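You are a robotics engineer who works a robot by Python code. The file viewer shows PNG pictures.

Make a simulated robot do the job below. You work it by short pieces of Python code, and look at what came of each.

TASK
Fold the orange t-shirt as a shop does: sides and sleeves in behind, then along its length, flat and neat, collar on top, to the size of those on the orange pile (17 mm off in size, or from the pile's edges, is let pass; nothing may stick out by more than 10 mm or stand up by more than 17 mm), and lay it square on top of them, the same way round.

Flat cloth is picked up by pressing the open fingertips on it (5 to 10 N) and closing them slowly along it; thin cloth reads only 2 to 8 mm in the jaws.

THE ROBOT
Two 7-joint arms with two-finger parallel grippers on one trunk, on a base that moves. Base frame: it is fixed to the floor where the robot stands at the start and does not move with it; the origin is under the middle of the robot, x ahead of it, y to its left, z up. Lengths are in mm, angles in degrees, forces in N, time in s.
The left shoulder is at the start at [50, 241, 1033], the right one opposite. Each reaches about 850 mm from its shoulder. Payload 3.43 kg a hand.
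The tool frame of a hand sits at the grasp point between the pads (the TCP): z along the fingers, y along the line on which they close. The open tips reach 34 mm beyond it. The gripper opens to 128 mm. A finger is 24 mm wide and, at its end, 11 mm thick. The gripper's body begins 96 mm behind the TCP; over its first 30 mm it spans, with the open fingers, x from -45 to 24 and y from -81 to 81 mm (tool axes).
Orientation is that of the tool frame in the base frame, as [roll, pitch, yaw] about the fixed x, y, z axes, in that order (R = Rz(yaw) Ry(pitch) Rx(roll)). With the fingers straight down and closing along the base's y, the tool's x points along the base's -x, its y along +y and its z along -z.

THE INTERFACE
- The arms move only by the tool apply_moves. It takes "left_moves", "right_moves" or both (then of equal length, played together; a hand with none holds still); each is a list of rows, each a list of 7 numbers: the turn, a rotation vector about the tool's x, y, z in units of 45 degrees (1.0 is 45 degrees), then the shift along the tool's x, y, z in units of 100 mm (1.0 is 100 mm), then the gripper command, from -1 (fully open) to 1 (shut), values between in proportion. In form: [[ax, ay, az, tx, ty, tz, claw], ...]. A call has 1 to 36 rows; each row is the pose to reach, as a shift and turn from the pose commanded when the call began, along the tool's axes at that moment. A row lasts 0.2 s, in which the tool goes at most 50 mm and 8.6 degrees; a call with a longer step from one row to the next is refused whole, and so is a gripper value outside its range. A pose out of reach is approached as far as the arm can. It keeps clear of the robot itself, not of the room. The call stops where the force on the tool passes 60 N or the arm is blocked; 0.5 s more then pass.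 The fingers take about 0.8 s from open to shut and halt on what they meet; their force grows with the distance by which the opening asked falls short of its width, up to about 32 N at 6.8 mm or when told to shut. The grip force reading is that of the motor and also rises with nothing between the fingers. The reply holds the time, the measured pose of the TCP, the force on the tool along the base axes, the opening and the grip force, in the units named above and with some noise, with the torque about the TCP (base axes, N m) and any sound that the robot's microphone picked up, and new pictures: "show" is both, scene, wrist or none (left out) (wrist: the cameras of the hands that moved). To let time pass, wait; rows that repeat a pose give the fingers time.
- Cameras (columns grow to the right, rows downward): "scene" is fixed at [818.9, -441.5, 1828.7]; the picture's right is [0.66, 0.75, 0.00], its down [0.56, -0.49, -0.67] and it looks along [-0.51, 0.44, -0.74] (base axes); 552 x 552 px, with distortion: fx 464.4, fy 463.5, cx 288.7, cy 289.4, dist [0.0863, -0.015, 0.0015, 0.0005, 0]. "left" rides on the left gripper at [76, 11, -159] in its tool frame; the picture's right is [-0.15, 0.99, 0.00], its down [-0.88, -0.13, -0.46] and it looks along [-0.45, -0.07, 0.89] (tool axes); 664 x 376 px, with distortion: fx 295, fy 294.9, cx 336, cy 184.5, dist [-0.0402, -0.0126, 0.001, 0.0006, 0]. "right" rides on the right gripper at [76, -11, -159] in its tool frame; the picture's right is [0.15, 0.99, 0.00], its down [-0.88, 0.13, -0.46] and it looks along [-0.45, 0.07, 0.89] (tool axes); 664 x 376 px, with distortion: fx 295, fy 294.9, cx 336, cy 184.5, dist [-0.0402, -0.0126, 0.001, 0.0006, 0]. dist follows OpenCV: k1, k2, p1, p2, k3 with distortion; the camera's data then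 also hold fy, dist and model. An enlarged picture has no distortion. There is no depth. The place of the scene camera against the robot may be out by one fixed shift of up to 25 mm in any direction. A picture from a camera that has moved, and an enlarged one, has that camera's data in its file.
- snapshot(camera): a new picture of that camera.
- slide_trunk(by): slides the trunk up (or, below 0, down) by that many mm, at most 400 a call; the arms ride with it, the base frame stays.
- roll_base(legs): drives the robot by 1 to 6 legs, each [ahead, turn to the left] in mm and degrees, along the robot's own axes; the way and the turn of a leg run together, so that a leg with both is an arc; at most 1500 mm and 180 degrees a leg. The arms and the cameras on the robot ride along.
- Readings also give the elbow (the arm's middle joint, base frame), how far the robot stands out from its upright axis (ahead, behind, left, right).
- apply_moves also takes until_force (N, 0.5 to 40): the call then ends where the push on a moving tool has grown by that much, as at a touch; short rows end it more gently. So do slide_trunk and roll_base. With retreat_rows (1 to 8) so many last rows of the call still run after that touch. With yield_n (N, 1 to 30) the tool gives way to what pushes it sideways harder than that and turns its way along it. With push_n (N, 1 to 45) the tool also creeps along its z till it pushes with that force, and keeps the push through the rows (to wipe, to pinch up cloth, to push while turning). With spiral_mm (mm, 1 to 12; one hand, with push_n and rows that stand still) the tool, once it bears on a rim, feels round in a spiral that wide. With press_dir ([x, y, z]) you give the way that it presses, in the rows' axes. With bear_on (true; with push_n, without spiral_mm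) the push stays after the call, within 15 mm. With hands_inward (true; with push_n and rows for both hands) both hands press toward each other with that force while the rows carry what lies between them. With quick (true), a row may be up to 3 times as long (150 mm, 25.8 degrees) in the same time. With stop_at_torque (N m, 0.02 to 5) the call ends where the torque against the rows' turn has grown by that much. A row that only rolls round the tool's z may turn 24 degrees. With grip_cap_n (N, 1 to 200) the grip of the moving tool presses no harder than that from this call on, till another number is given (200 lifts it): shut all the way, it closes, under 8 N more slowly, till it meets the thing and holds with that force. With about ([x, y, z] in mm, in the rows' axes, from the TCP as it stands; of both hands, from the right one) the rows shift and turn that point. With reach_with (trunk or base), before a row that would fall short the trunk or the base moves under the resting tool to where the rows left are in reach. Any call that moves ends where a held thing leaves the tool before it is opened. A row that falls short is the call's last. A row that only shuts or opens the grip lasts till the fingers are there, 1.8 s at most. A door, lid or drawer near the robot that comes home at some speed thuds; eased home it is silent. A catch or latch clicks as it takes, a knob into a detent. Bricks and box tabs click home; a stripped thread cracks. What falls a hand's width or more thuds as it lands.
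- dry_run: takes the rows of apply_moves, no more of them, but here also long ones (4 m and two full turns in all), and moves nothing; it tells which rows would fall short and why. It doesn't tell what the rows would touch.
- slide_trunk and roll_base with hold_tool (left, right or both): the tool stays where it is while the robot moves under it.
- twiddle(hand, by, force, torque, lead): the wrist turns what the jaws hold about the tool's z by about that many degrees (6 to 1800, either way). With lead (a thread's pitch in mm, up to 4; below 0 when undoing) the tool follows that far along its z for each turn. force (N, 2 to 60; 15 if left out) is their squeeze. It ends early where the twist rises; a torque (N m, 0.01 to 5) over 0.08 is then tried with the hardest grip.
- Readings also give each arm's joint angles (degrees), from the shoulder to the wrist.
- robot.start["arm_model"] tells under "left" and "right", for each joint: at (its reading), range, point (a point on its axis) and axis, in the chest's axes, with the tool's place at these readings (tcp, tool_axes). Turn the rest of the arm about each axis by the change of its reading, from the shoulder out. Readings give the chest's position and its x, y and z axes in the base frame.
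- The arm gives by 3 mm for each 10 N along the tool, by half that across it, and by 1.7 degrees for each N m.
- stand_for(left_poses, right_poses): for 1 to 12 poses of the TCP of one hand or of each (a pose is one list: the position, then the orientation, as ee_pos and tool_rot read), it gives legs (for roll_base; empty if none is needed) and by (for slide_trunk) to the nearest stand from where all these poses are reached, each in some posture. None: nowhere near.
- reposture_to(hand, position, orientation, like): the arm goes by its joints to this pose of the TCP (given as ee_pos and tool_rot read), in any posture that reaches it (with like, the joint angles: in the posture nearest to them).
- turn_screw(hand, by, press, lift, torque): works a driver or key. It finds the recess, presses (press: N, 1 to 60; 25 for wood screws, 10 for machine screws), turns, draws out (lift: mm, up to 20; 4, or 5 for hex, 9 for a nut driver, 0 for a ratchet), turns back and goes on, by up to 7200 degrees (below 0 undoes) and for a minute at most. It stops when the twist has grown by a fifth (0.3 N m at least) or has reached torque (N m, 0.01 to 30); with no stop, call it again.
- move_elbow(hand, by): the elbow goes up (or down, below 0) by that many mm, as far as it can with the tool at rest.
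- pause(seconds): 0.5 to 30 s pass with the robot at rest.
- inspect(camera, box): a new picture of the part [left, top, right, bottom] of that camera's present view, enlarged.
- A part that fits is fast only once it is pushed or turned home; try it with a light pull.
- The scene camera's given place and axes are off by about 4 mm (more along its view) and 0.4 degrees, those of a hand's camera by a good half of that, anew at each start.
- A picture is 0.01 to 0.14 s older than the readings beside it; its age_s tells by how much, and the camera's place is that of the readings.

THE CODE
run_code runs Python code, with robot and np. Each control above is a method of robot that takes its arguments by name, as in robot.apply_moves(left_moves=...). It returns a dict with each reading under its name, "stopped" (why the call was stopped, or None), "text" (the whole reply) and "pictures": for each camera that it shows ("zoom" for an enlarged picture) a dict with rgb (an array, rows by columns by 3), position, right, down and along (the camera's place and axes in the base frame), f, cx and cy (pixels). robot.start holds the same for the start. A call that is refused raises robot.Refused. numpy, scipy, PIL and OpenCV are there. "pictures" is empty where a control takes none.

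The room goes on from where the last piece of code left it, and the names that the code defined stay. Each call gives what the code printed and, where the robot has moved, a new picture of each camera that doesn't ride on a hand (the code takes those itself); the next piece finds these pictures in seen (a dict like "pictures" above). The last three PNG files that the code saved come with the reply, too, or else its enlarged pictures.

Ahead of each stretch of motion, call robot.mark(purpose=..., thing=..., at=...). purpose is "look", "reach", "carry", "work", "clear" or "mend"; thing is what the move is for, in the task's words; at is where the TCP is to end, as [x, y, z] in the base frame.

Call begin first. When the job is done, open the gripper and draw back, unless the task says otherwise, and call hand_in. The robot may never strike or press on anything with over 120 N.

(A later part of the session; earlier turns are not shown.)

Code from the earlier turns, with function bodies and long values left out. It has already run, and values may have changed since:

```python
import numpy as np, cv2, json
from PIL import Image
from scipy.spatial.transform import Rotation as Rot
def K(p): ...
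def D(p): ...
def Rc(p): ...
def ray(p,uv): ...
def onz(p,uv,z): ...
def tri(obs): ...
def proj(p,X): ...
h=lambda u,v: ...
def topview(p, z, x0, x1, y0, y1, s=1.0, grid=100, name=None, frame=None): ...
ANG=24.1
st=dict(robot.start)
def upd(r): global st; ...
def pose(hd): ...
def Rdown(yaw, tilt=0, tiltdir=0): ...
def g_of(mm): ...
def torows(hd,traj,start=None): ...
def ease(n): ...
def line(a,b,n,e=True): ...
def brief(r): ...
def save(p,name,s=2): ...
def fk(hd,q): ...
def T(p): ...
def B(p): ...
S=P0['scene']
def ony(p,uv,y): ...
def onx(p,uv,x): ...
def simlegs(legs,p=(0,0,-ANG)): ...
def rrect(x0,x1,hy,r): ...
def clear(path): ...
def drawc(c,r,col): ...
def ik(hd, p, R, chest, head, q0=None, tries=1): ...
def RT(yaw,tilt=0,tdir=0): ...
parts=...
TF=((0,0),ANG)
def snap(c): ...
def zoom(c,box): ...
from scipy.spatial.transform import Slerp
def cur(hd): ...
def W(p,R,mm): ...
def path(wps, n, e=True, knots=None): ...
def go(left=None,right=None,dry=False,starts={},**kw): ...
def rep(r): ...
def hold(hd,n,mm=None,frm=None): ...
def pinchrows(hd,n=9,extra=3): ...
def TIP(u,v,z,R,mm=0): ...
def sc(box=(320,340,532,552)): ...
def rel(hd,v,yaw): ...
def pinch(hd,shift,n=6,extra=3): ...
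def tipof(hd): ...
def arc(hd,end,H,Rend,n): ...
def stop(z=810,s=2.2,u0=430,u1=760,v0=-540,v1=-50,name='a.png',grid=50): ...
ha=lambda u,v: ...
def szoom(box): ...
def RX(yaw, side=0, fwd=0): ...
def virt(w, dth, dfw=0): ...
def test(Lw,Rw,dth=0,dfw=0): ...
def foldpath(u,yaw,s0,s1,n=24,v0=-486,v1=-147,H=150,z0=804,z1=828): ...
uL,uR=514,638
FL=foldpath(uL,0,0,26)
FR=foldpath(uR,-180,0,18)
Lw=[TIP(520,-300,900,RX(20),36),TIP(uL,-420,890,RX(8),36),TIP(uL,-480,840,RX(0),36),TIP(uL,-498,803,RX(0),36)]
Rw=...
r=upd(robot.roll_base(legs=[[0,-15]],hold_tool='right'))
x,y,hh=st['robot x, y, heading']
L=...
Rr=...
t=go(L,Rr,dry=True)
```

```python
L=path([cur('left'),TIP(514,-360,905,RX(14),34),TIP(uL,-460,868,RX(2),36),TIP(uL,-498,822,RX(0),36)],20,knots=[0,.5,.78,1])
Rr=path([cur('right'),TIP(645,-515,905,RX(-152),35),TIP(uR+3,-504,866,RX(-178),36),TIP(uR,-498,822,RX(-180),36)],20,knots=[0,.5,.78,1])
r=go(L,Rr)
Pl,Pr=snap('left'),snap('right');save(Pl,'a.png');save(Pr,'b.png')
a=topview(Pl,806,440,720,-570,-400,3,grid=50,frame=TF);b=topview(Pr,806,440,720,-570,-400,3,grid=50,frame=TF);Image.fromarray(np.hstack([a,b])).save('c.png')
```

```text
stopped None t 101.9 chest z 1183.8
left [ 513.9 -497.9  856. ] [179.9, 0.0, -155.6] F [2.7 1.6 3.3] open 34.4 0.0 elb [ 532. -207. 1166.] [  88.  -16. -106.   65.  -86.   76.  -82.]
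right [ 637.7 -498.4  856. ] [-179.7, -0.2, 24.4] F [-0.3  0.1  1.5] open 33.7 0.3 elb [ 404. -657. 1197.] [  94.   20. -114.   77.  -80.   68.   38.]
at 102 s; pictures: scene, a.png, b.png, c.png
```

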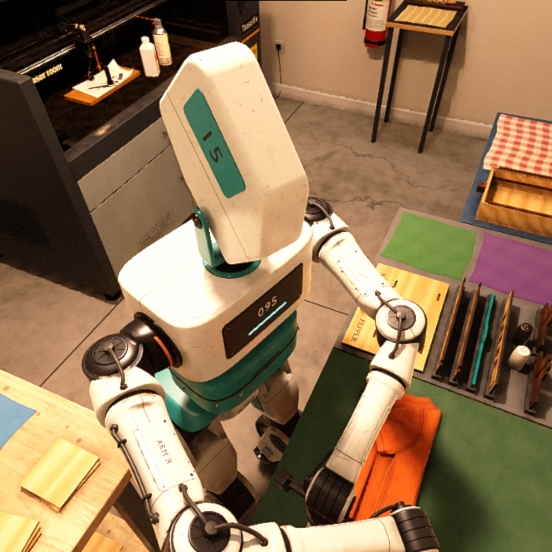

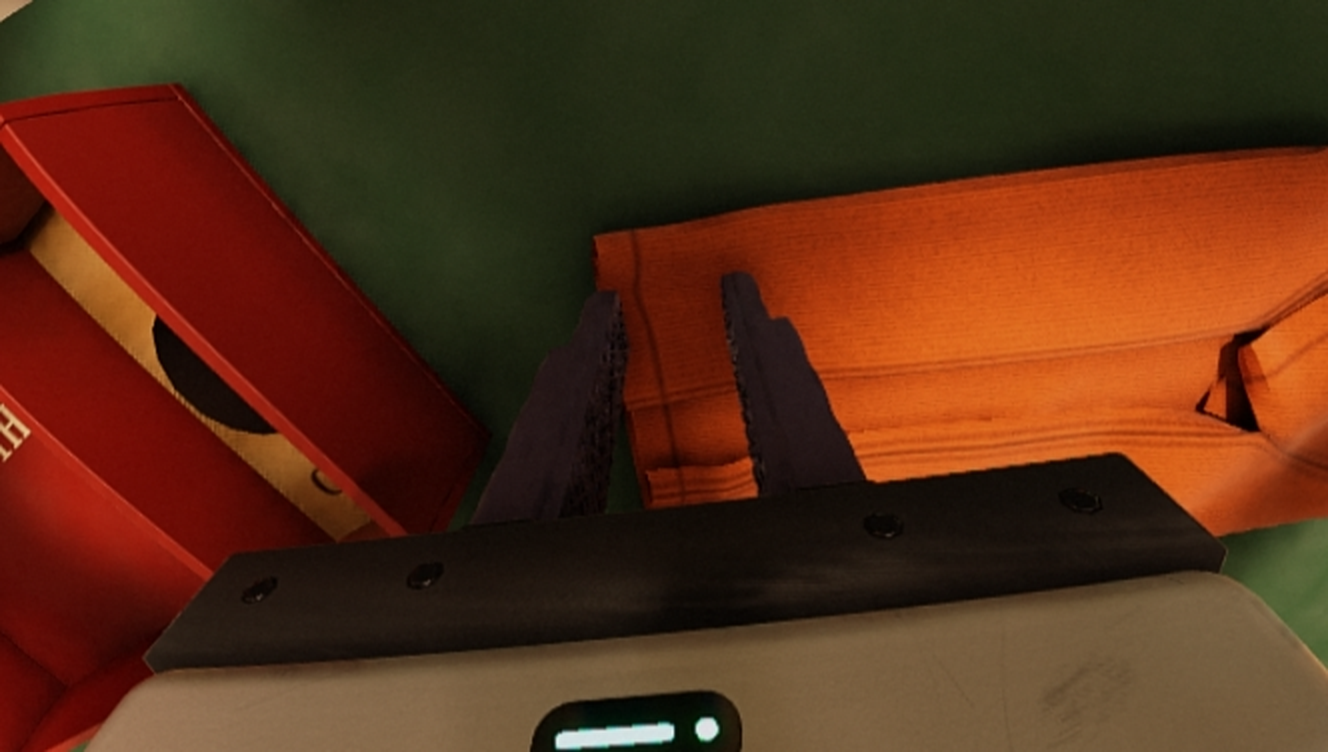

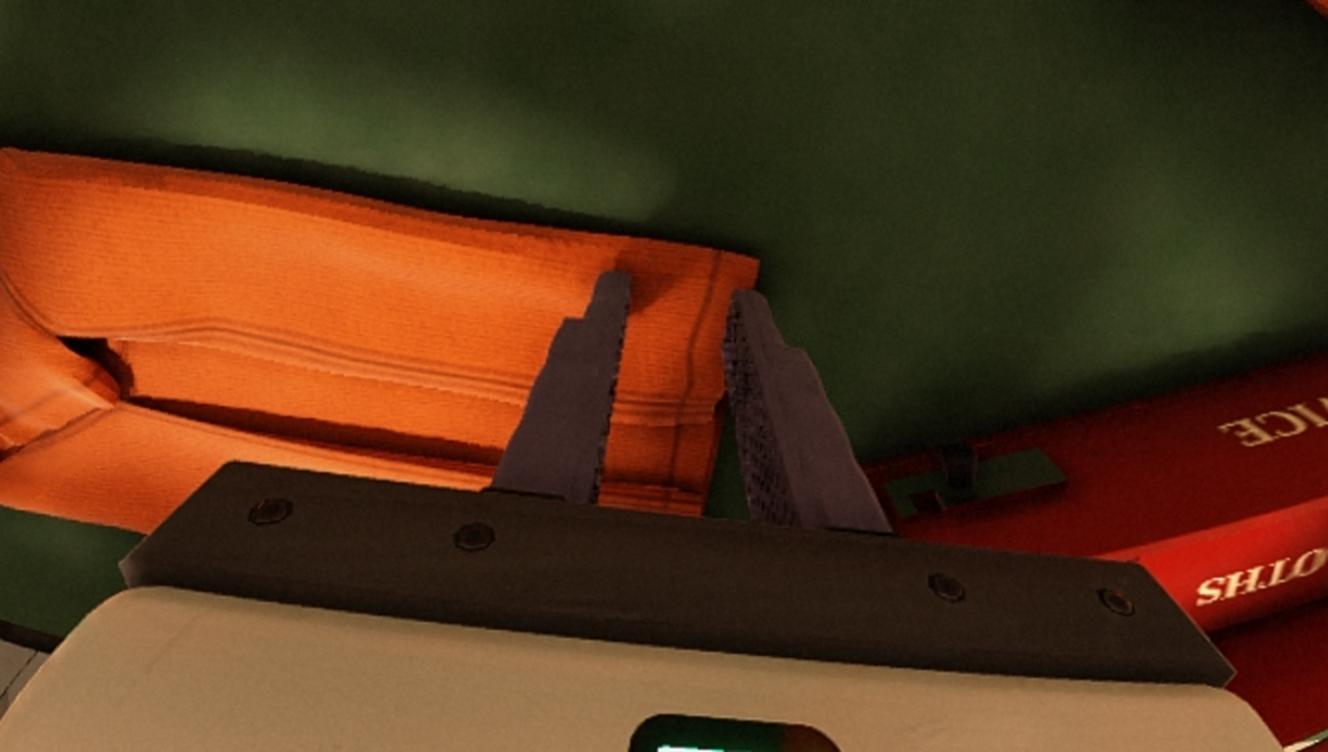

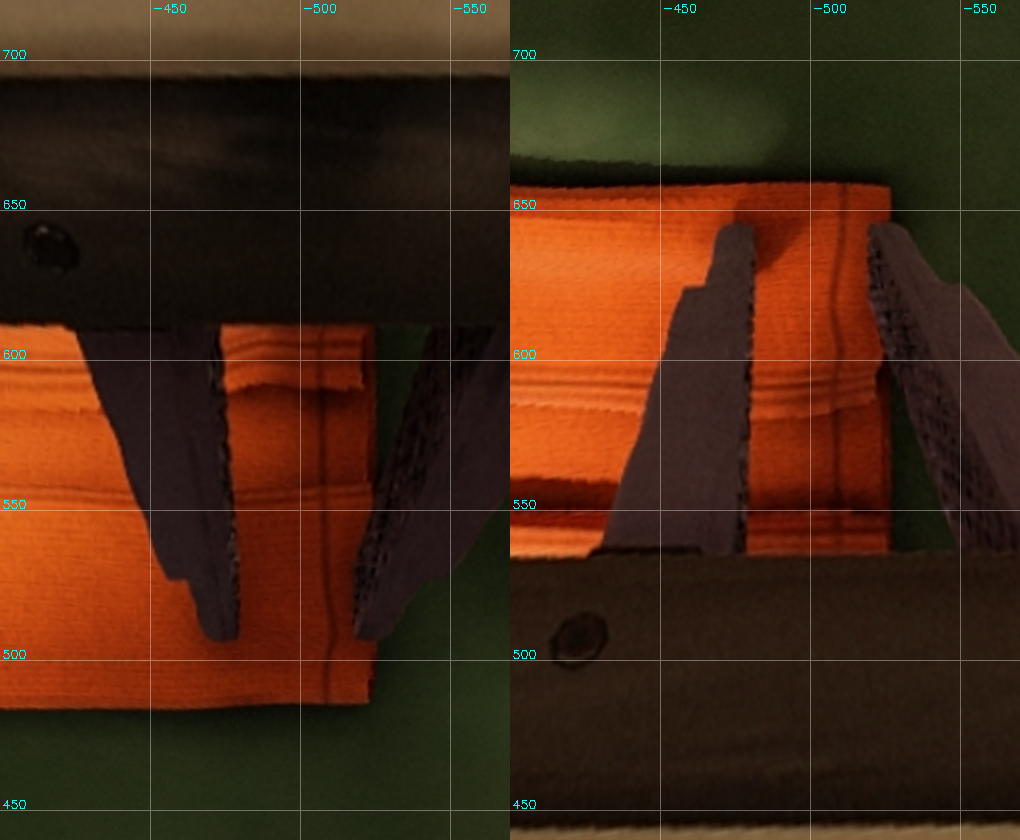

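```python
robot.mark(purpose='work',thing='orange t-shirt hem',at=B([uR,-484,838]).round().tolist())
L=line(cur('left'),TIP(uL,-498,806,RX(0),37),3,e=False);Rr=line(cur('right'),TIP(uR-1,-498,806,RX(-180),37),3,e=False)
L+=[L[-1]]*5;Rr+=[Rr[-1]]*5
r=go(L,Rr,push_n=8)
r=go(pinch('left',(0,14),7),pinch('right',(0,14),7),push_n=8)
save(zoom('left',[200,60,480,260]),'a.png');save(zoom('right',[200,60,480,260]),'b.png');stop(s=2.6,name='c.png',z=806)
```

```text
stopped None t 103.6 chest z 1183.9
left [ 513.5 -498.3  839.2] [179.9, 0.0, -156.1] F [-0.8  2.4  6. ] open 37.3 0.0 elb [ 529. -209. 1156.] [  86.  -16. -107.   64.  -87.   74.  -83.]
right [ 637.7 -497.6  838.8] [179.8, 0.0, 23.7] F [0.1 1.6 7.9] open 36.7 0.6 elb [ 407. -653. 1188.] [  92.   19. -115.   76.  -82.   67.   38.]
stopped None t 105.9 chest z 1183.9
left [ 513.5 -485.5  838.2] [-179.7, 0.3, -156.1] F [ 1.5 -0.6 10. ] open 7.0 11.5 elb [ 538. -197. 1158.] [  86.  -14. -107.   69.  -88.   73.  -81.]
right [ 637.8 -484.5  838.7] [179.5, 0.2, 23.8] F [-0.  -2.5  8.7] open 4.6 32.6 elb [ 412. -644. 1187.] [  92.   17. -115.   75.  -82.   68.   40.]
at 106 s; pictures: scene, a.png, b.png, c.png
```

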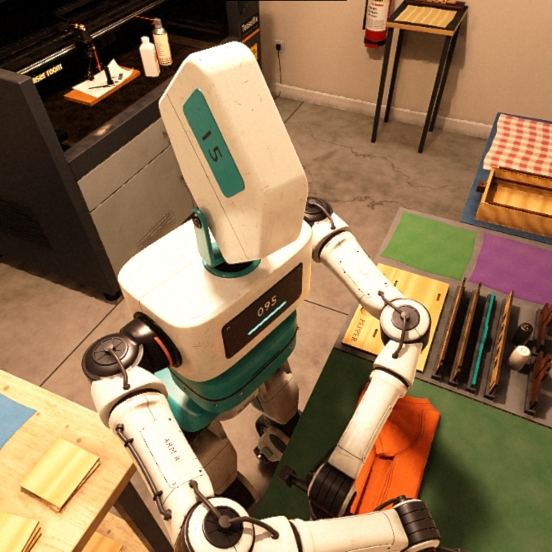

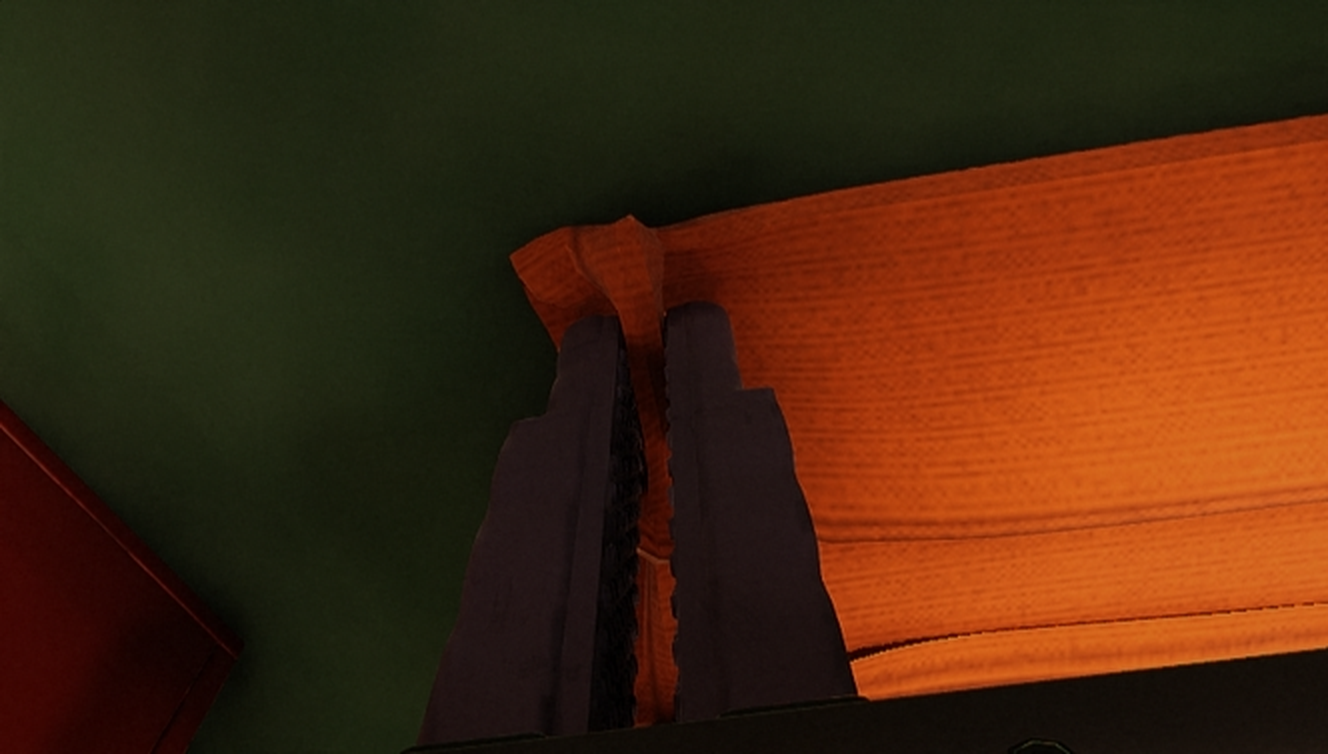

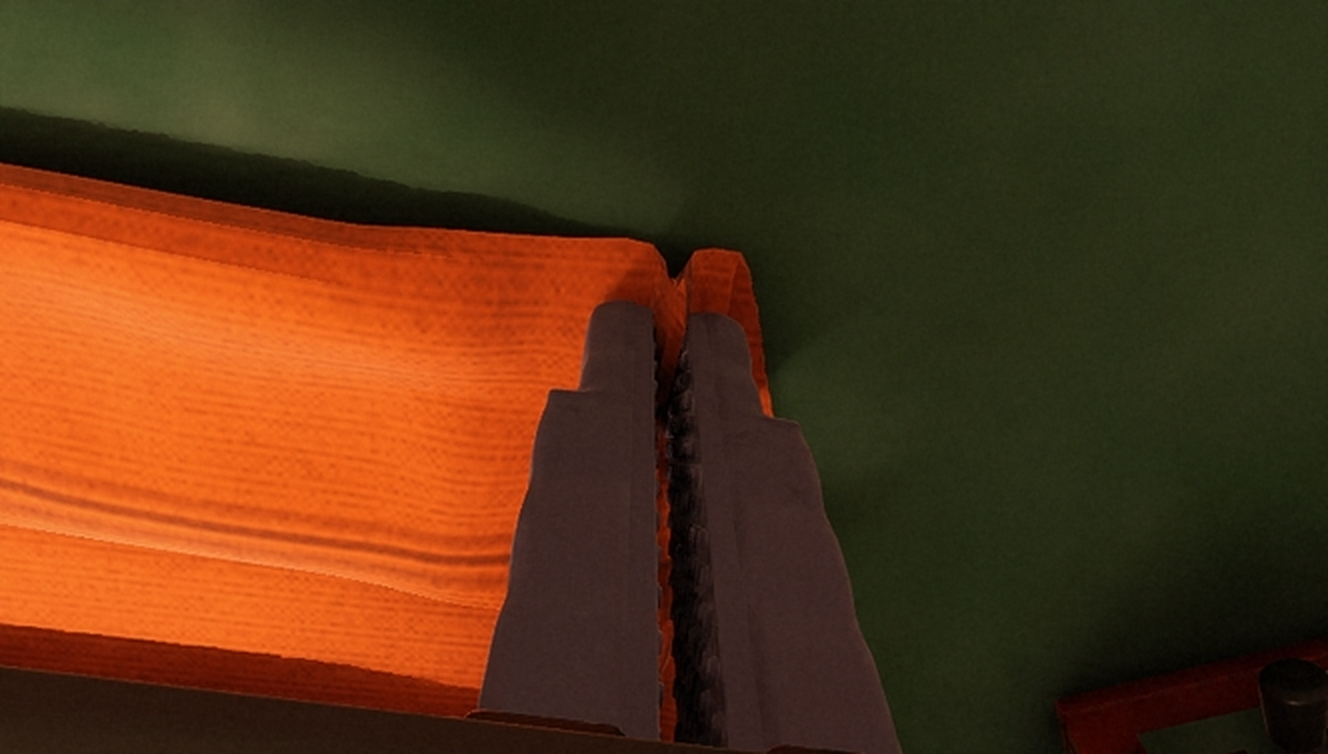

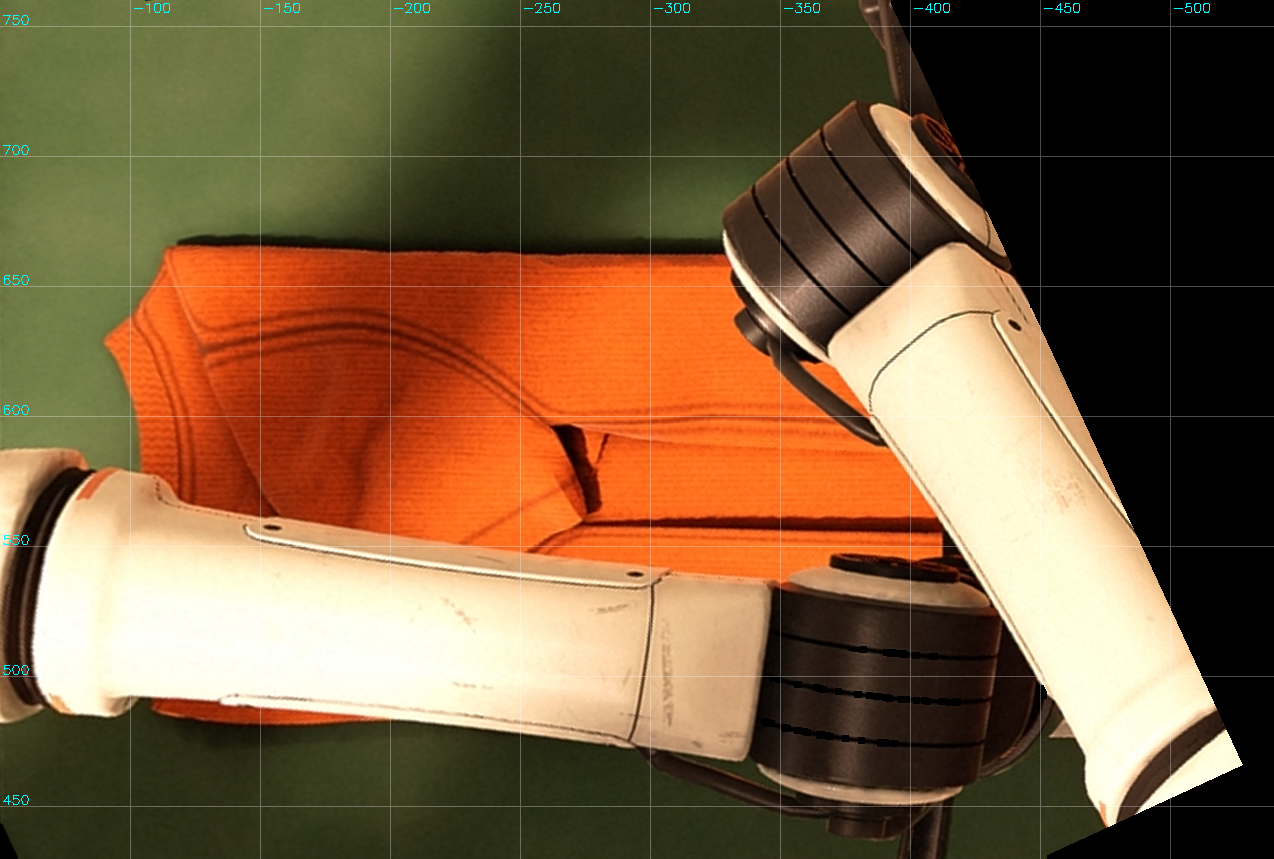

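```python
robot.mark(purpose='work',thing='orange t-shirt hem',at=B([uR,-310,995]).round().tolist())
FL=foldpath(uL,0,0,26,v0=-485,v1=-150,H=145,z0=806);FR=foldpath(uR,-180,0,18,v0=-484,v1=-150,H=145,z0=806)
t=go(FL[:12],FR[:12],dry=True)
if 'every row' in t:
    r=go(FL[:12],FR[:12])
    Pl,Pr=snap('left'),snap('right');save(Pl,'a.png');save(Pr,'b.png')
```

```text
every row is in reach
stopped None t 108.8 chest z 1184.0
left [ 515.6 -309.7  992.1] [-167.2, -0.3, -155.9] F [0.7 0.  0.8] open 7.0 10.8 elb [ 578.   37. 1242.] [103.  31. -95. 122. -84.  73. -74.]
right [ 636.9 -311.4  993.1] [171.4, -0.1, 23.8] F [-0.6 -0.7 -0.8] open 4.6 32.1 elb [ 443. -503. 1264.] [ 106.  -10. -106.   64.  -73.   88.   54.]
at 109 s; pictures: scene, a.png, b.png
```

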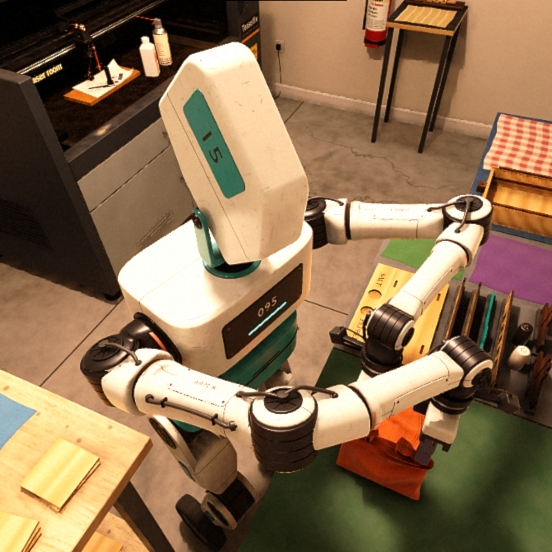

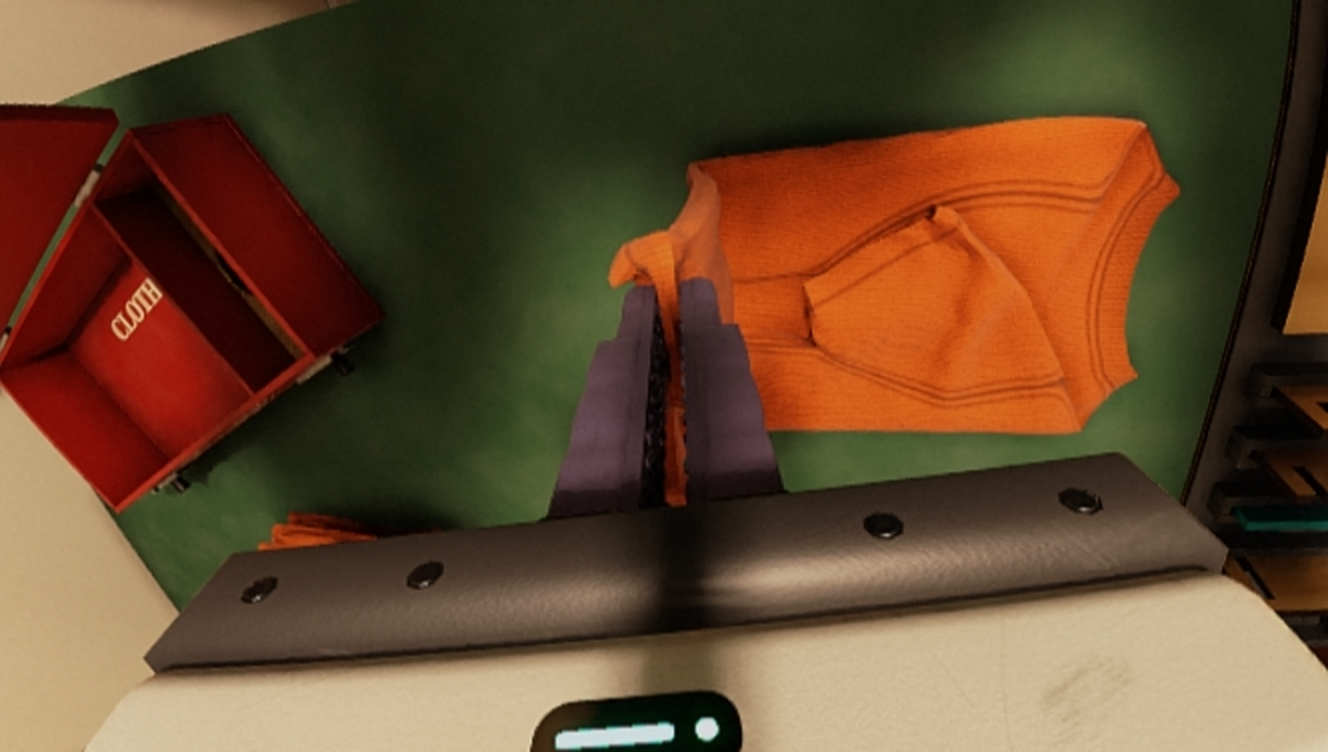

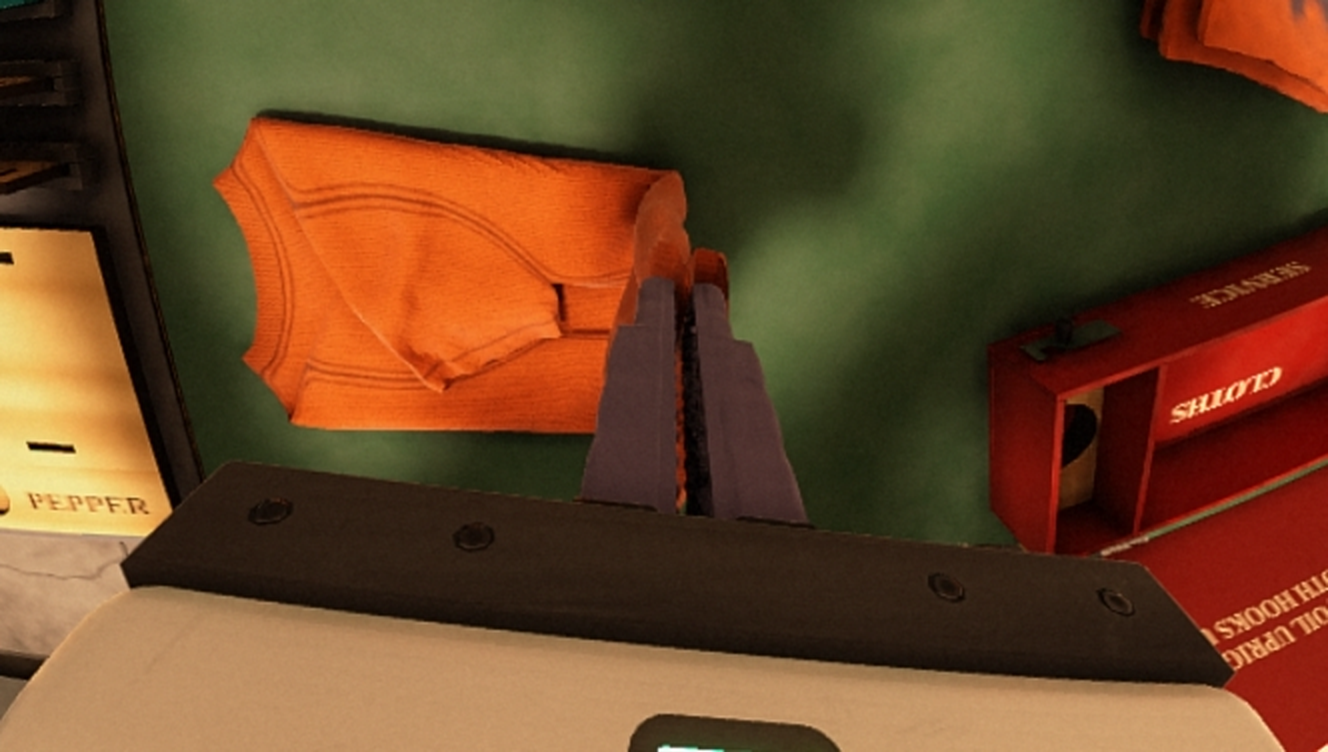

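```python
for n,a,b in[('tip near',(1180,191),(244,361)),('tip far',(1137,377),(213,181)),('sh near',(1146,124),(291,423)),('sh far',(1081,431),(253,118)),('sleeve tip',(935,207),(442,391)),('underarm',(804,280),(559,337)),('armpit2',(813,344),(558,285))]:
    X,e=tri([(Pl,h(*a)),(Pr,h(*b))]);print(n,T(X),np.round(e,1))
x,y,hh=st['robot x, y, heading'];c=T([x,y,0])
parts['hip']=rrect(-130,50,196,20)
clear(simlegs([[0,35]],(c[0],c[1],hh-ANG)))
save(zoom('scene',[60,300,310,550]),'a.png')
```

```text
tip near [523.8 -88.8 803. ] [0.2 0.2]
tip far [631.8 -89.8 801.7] [0. 0.]
sh near [ 488.  -115.5  815. ] [0.3 0.3]
sh far [ 666.6 -116.4  805.6] [0.3 0.3]
sleeve tip [ 519.3 -209.6  819.6] [0.4 0.4]
underarm [ 557.3 -278.4  811.7] [0. 0.]
armpit2 [ 594.5 -275.3  820.5] [0.7 0.7]
knee gleg 23; knee wleg 104; wheel wleg 33; waist green 72; waist wtop 68; hip wtop 5; [ 161.4 -242.9   18.4]
at 109 s; pictures: a.png
```

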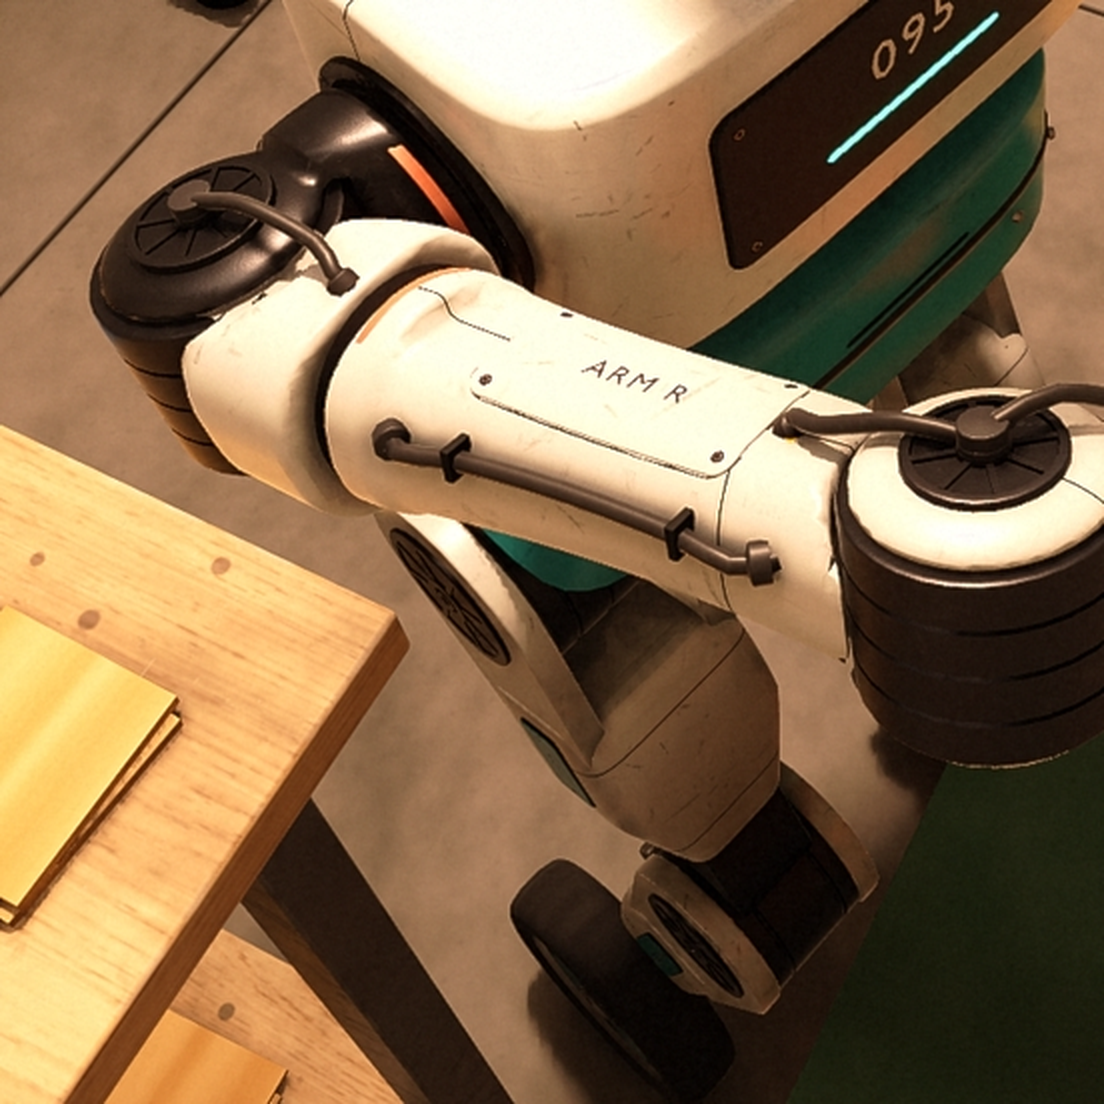

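```python
robot.mark(purpose='work',thing='orange t-shirt hem',at=B([uR,-140,860]).round().tolist())
r=upd(robot.roll_base(legs=[[0,36]],hold_tool='both'));rep(r)
x,y,hh=st['robot x, y, heading'];print(T([x,y,0]),hh-ANG)
Pl,Pr=snap('left'),snap('right');save(Pl,'a.png');save(Pr,'b.png')
```

```text
stopped None t 115.0 chest z 1183.8
left [ 515.8 -307.3  991.7] [-167.2, -0.5, -155.5] F [2.8 1.7 0.6] open 7.0 10.6 elb [ 434.   34. 1228.] [  98.  -10.  -91.   88.  -78.   76. -102.]
right [ 637.7 -309.3  992.6] [171.4, 0.1, 24.4] F [0.3 1.3 0.1] open 4.6 31.7 elb [ 566. -559. 1288.] [ 117.   42. -117.  108.  -74.   85.   79.]
[ 162.2 -244.5    0. ] 20.199999999999996
at 115 s; pictures: scene, a.png, b.png
```

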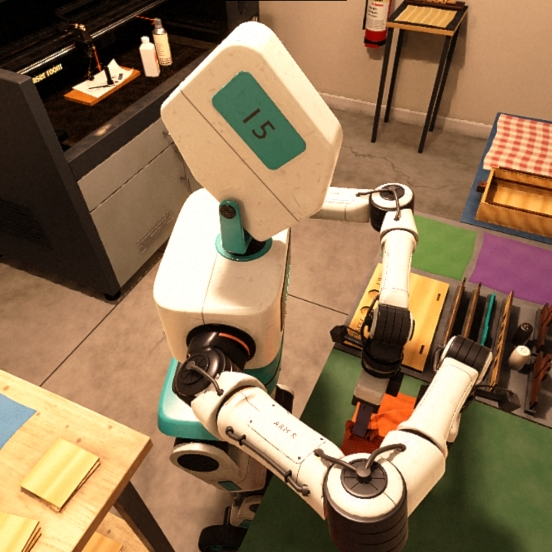

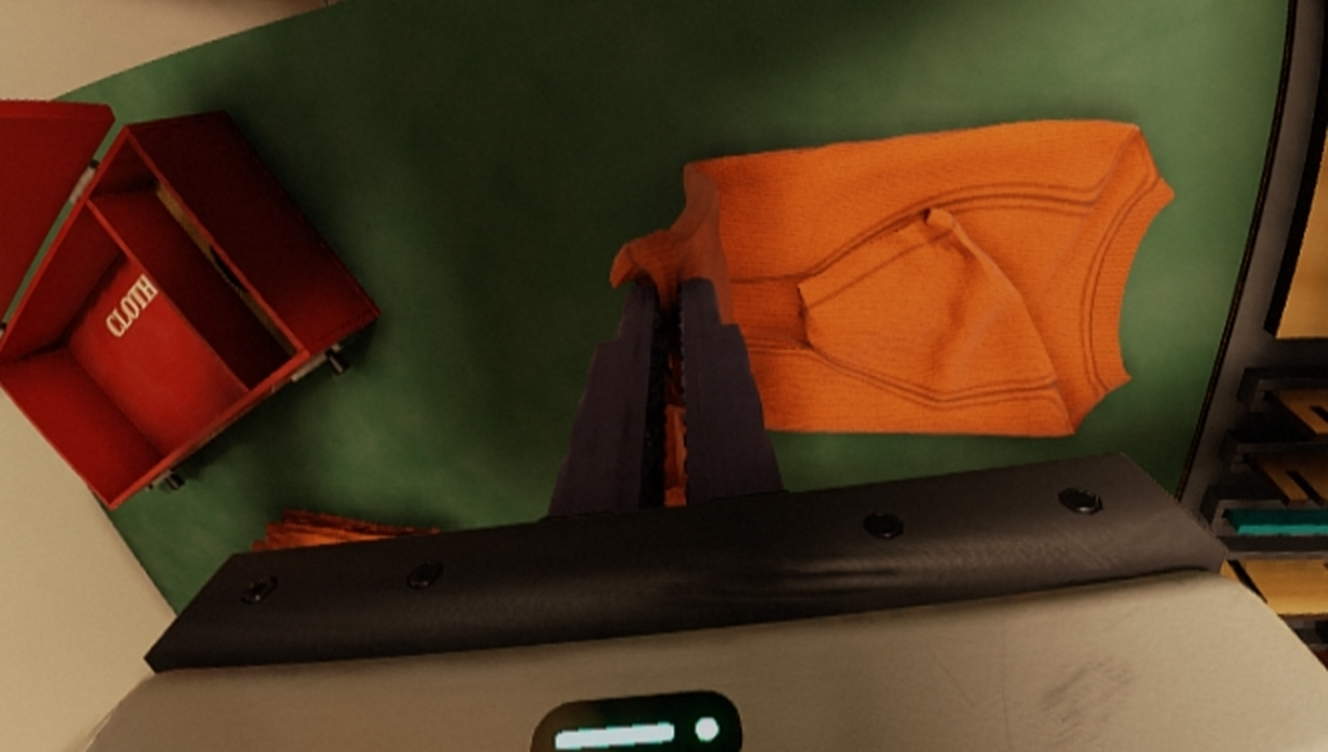

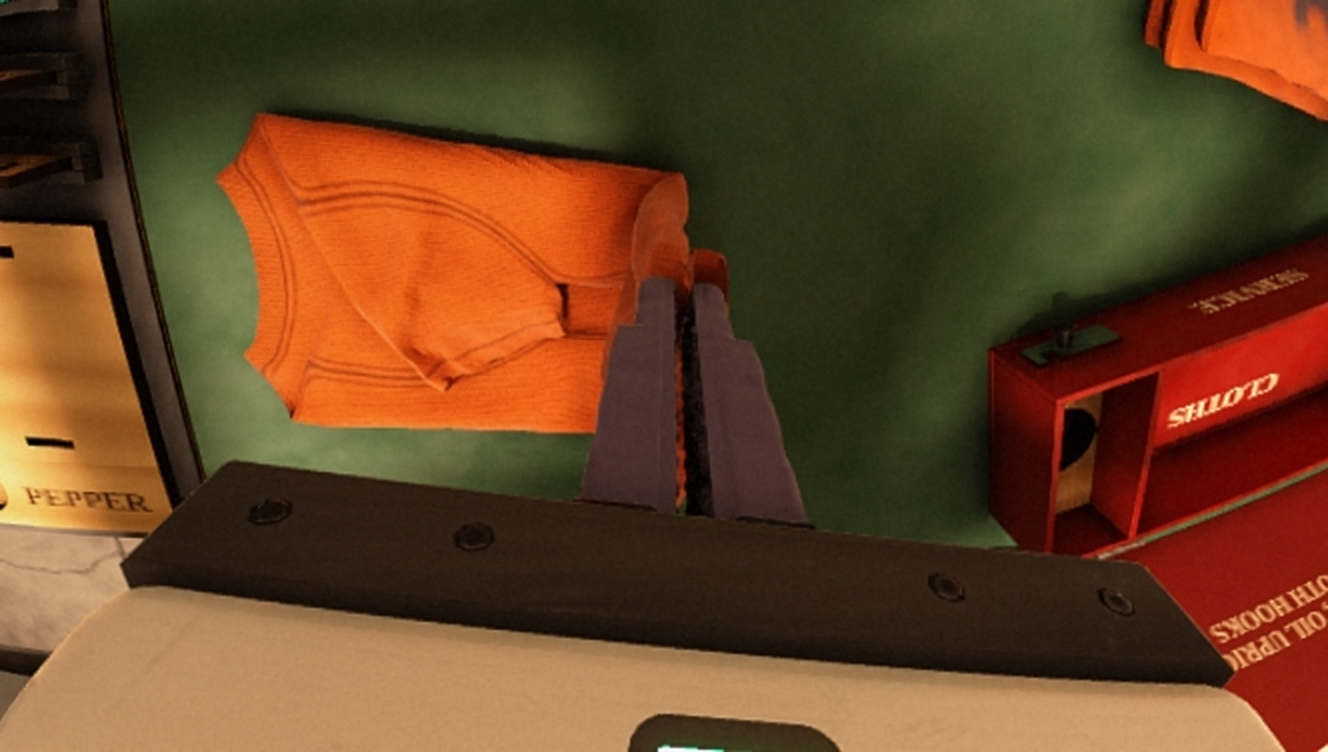

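```python
Za=zoom('left',[560,150,664,300]);save(Za,'a.png');Zb=zoom('right',[0,0,120,130]);save(Zb,'b.png')
im=Image.fromarray(S['rgb']).crop((420,260,552,430)).resize((792,1020),Image.LANCZOS);im.save('c.png')
```

```text
at 115 s; pictures: a.png, b.png, c.png
```

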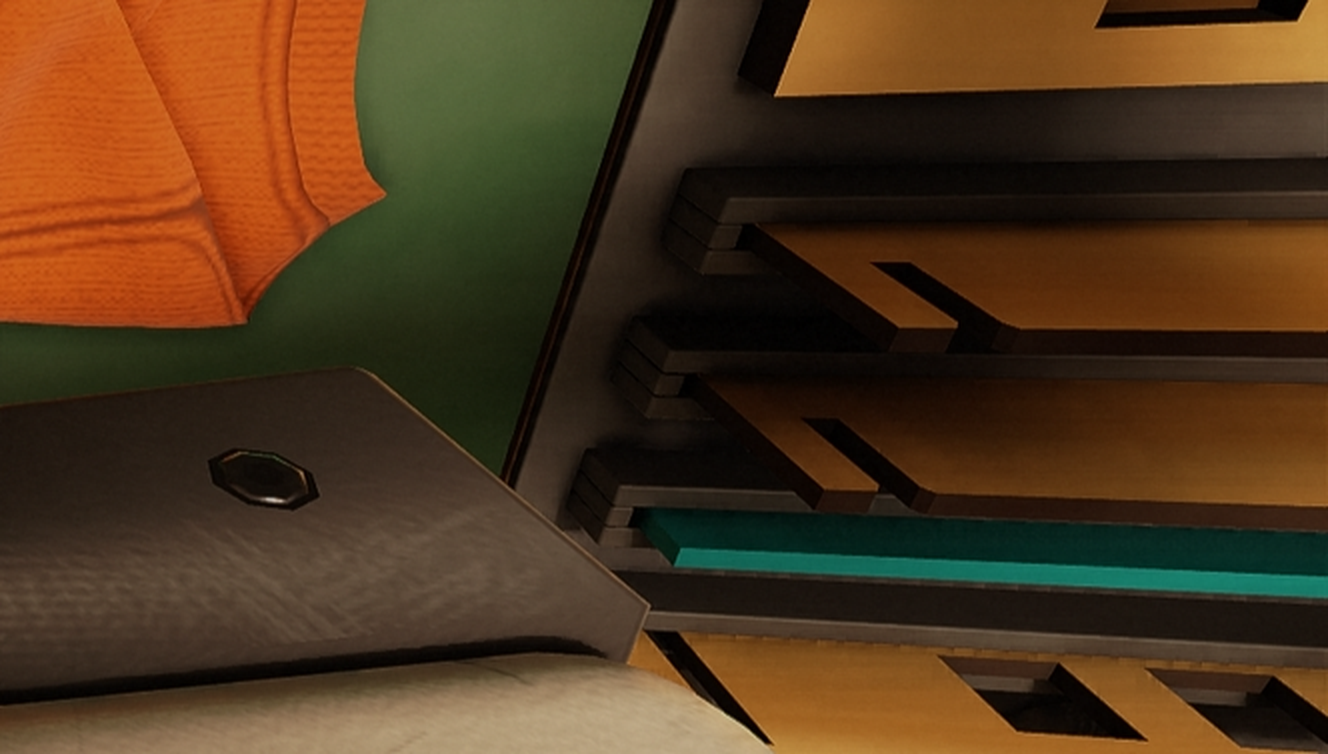

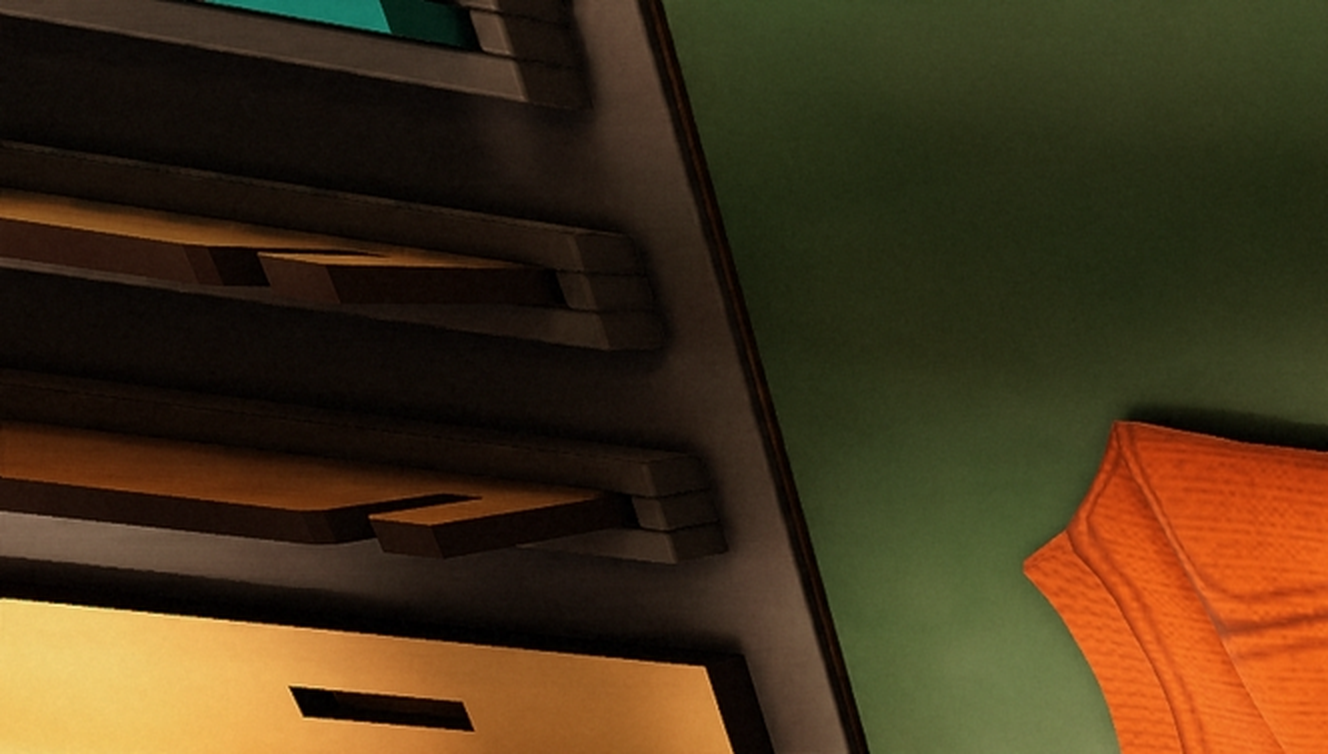

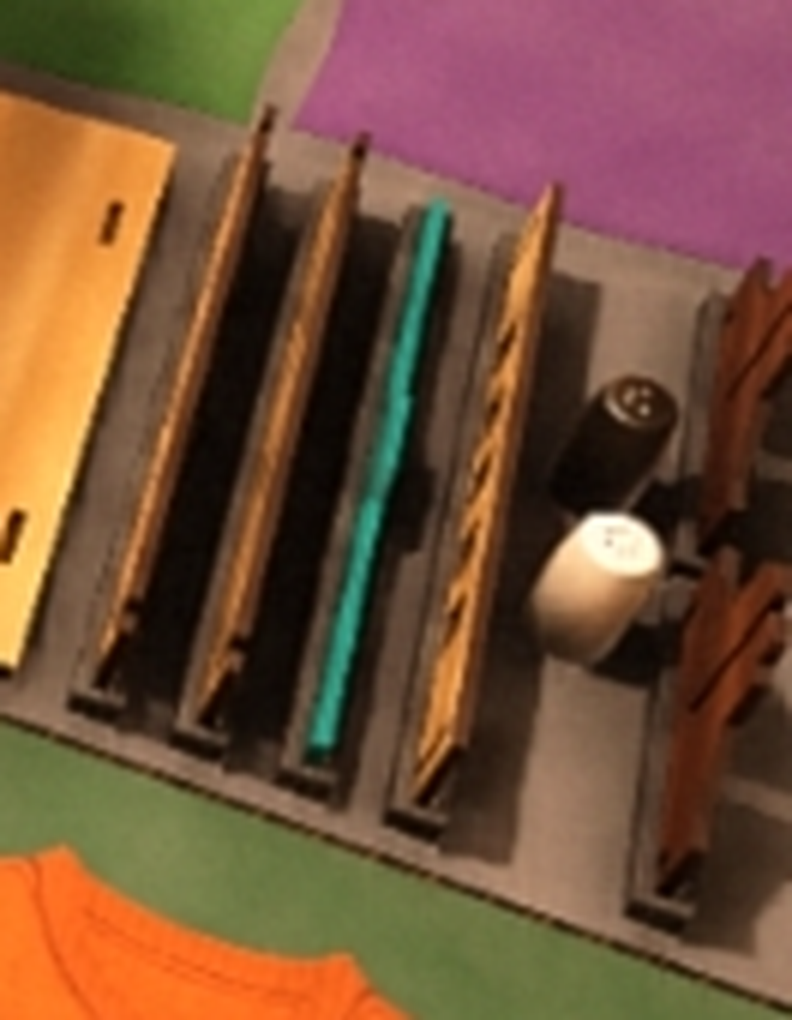

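```python
hs=[]
for a,b in[((897,327),(442,557)),((822,490),(340,303))]:
    X,e=tri([(Za,h(*a)),(Zb,h(*b))]);print(T(X),np.round(e,1));hs.append(X[2])
def half2(hd,u,yaw,s1,n=14,v1=-153,z1=831):
    a=tipof(hd);R0=pose(hd)[1];sl=Slerp([0,1],Rot.concatenate([R0,RX(yaw,s1)]));out=[]
    for t in ease(n):
        th=np.pi/2*t
        out.append(TIP(a[0]+(u-a[0])*t,a[1]+(v1-a[1])*(0.7*np.sin(th)+0.3*t),z1+(a[2]-z1)*(0.75*np.cos(th)+0.25*(1-t)),sl(t),0))
    return out
L=half2('left',uL+3,0,28);Rr=half2('right',uR+3,-180,24)
t=go(L,Rr,dry=True)
if 'every row' in t and max(hs)<890:
    r=go(L,Rr)
    Pl,Pr=snap('left'),snap('right');save(Pl,'a.png');save(Pr,'b.png')
    a=topview(Pl,812,440,720,-360,-60,2.2,grid=50,frame=TF);b=topview(Pr,812,440,720,-360,-60,2.2,grid=50,frame=TF);Image.fromarray(np.hstack([a,b])).save('c.png')
```

```text
[633.  -21.5 856.2] [0.2 0.2]
[675.3 -21.7 856.5] [0.1 0.1]
every row is in reach
stopped None t 118.6 chest z 1183.8
left [ 517.  -136.8  860.6] [-151.9, 0.0, -155.9] F [3.  0.2 0.8] open 6.8 10.3 elb [ 345.  215. 1120.] [  78.   28.  -96.  104.  -87.   58. -128.]
right [ 640.7 -139.2  862.1] [156.0, -0.1, 23.9] F [-0.2  1.6  0.6] open 4.6 32.0 elb [ 569. -312. 1193.] [  94.   -4. -120.   60.  -75.   90.   80.]
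at 119 s; pictures: scene, a.png, b.png, c.png
```

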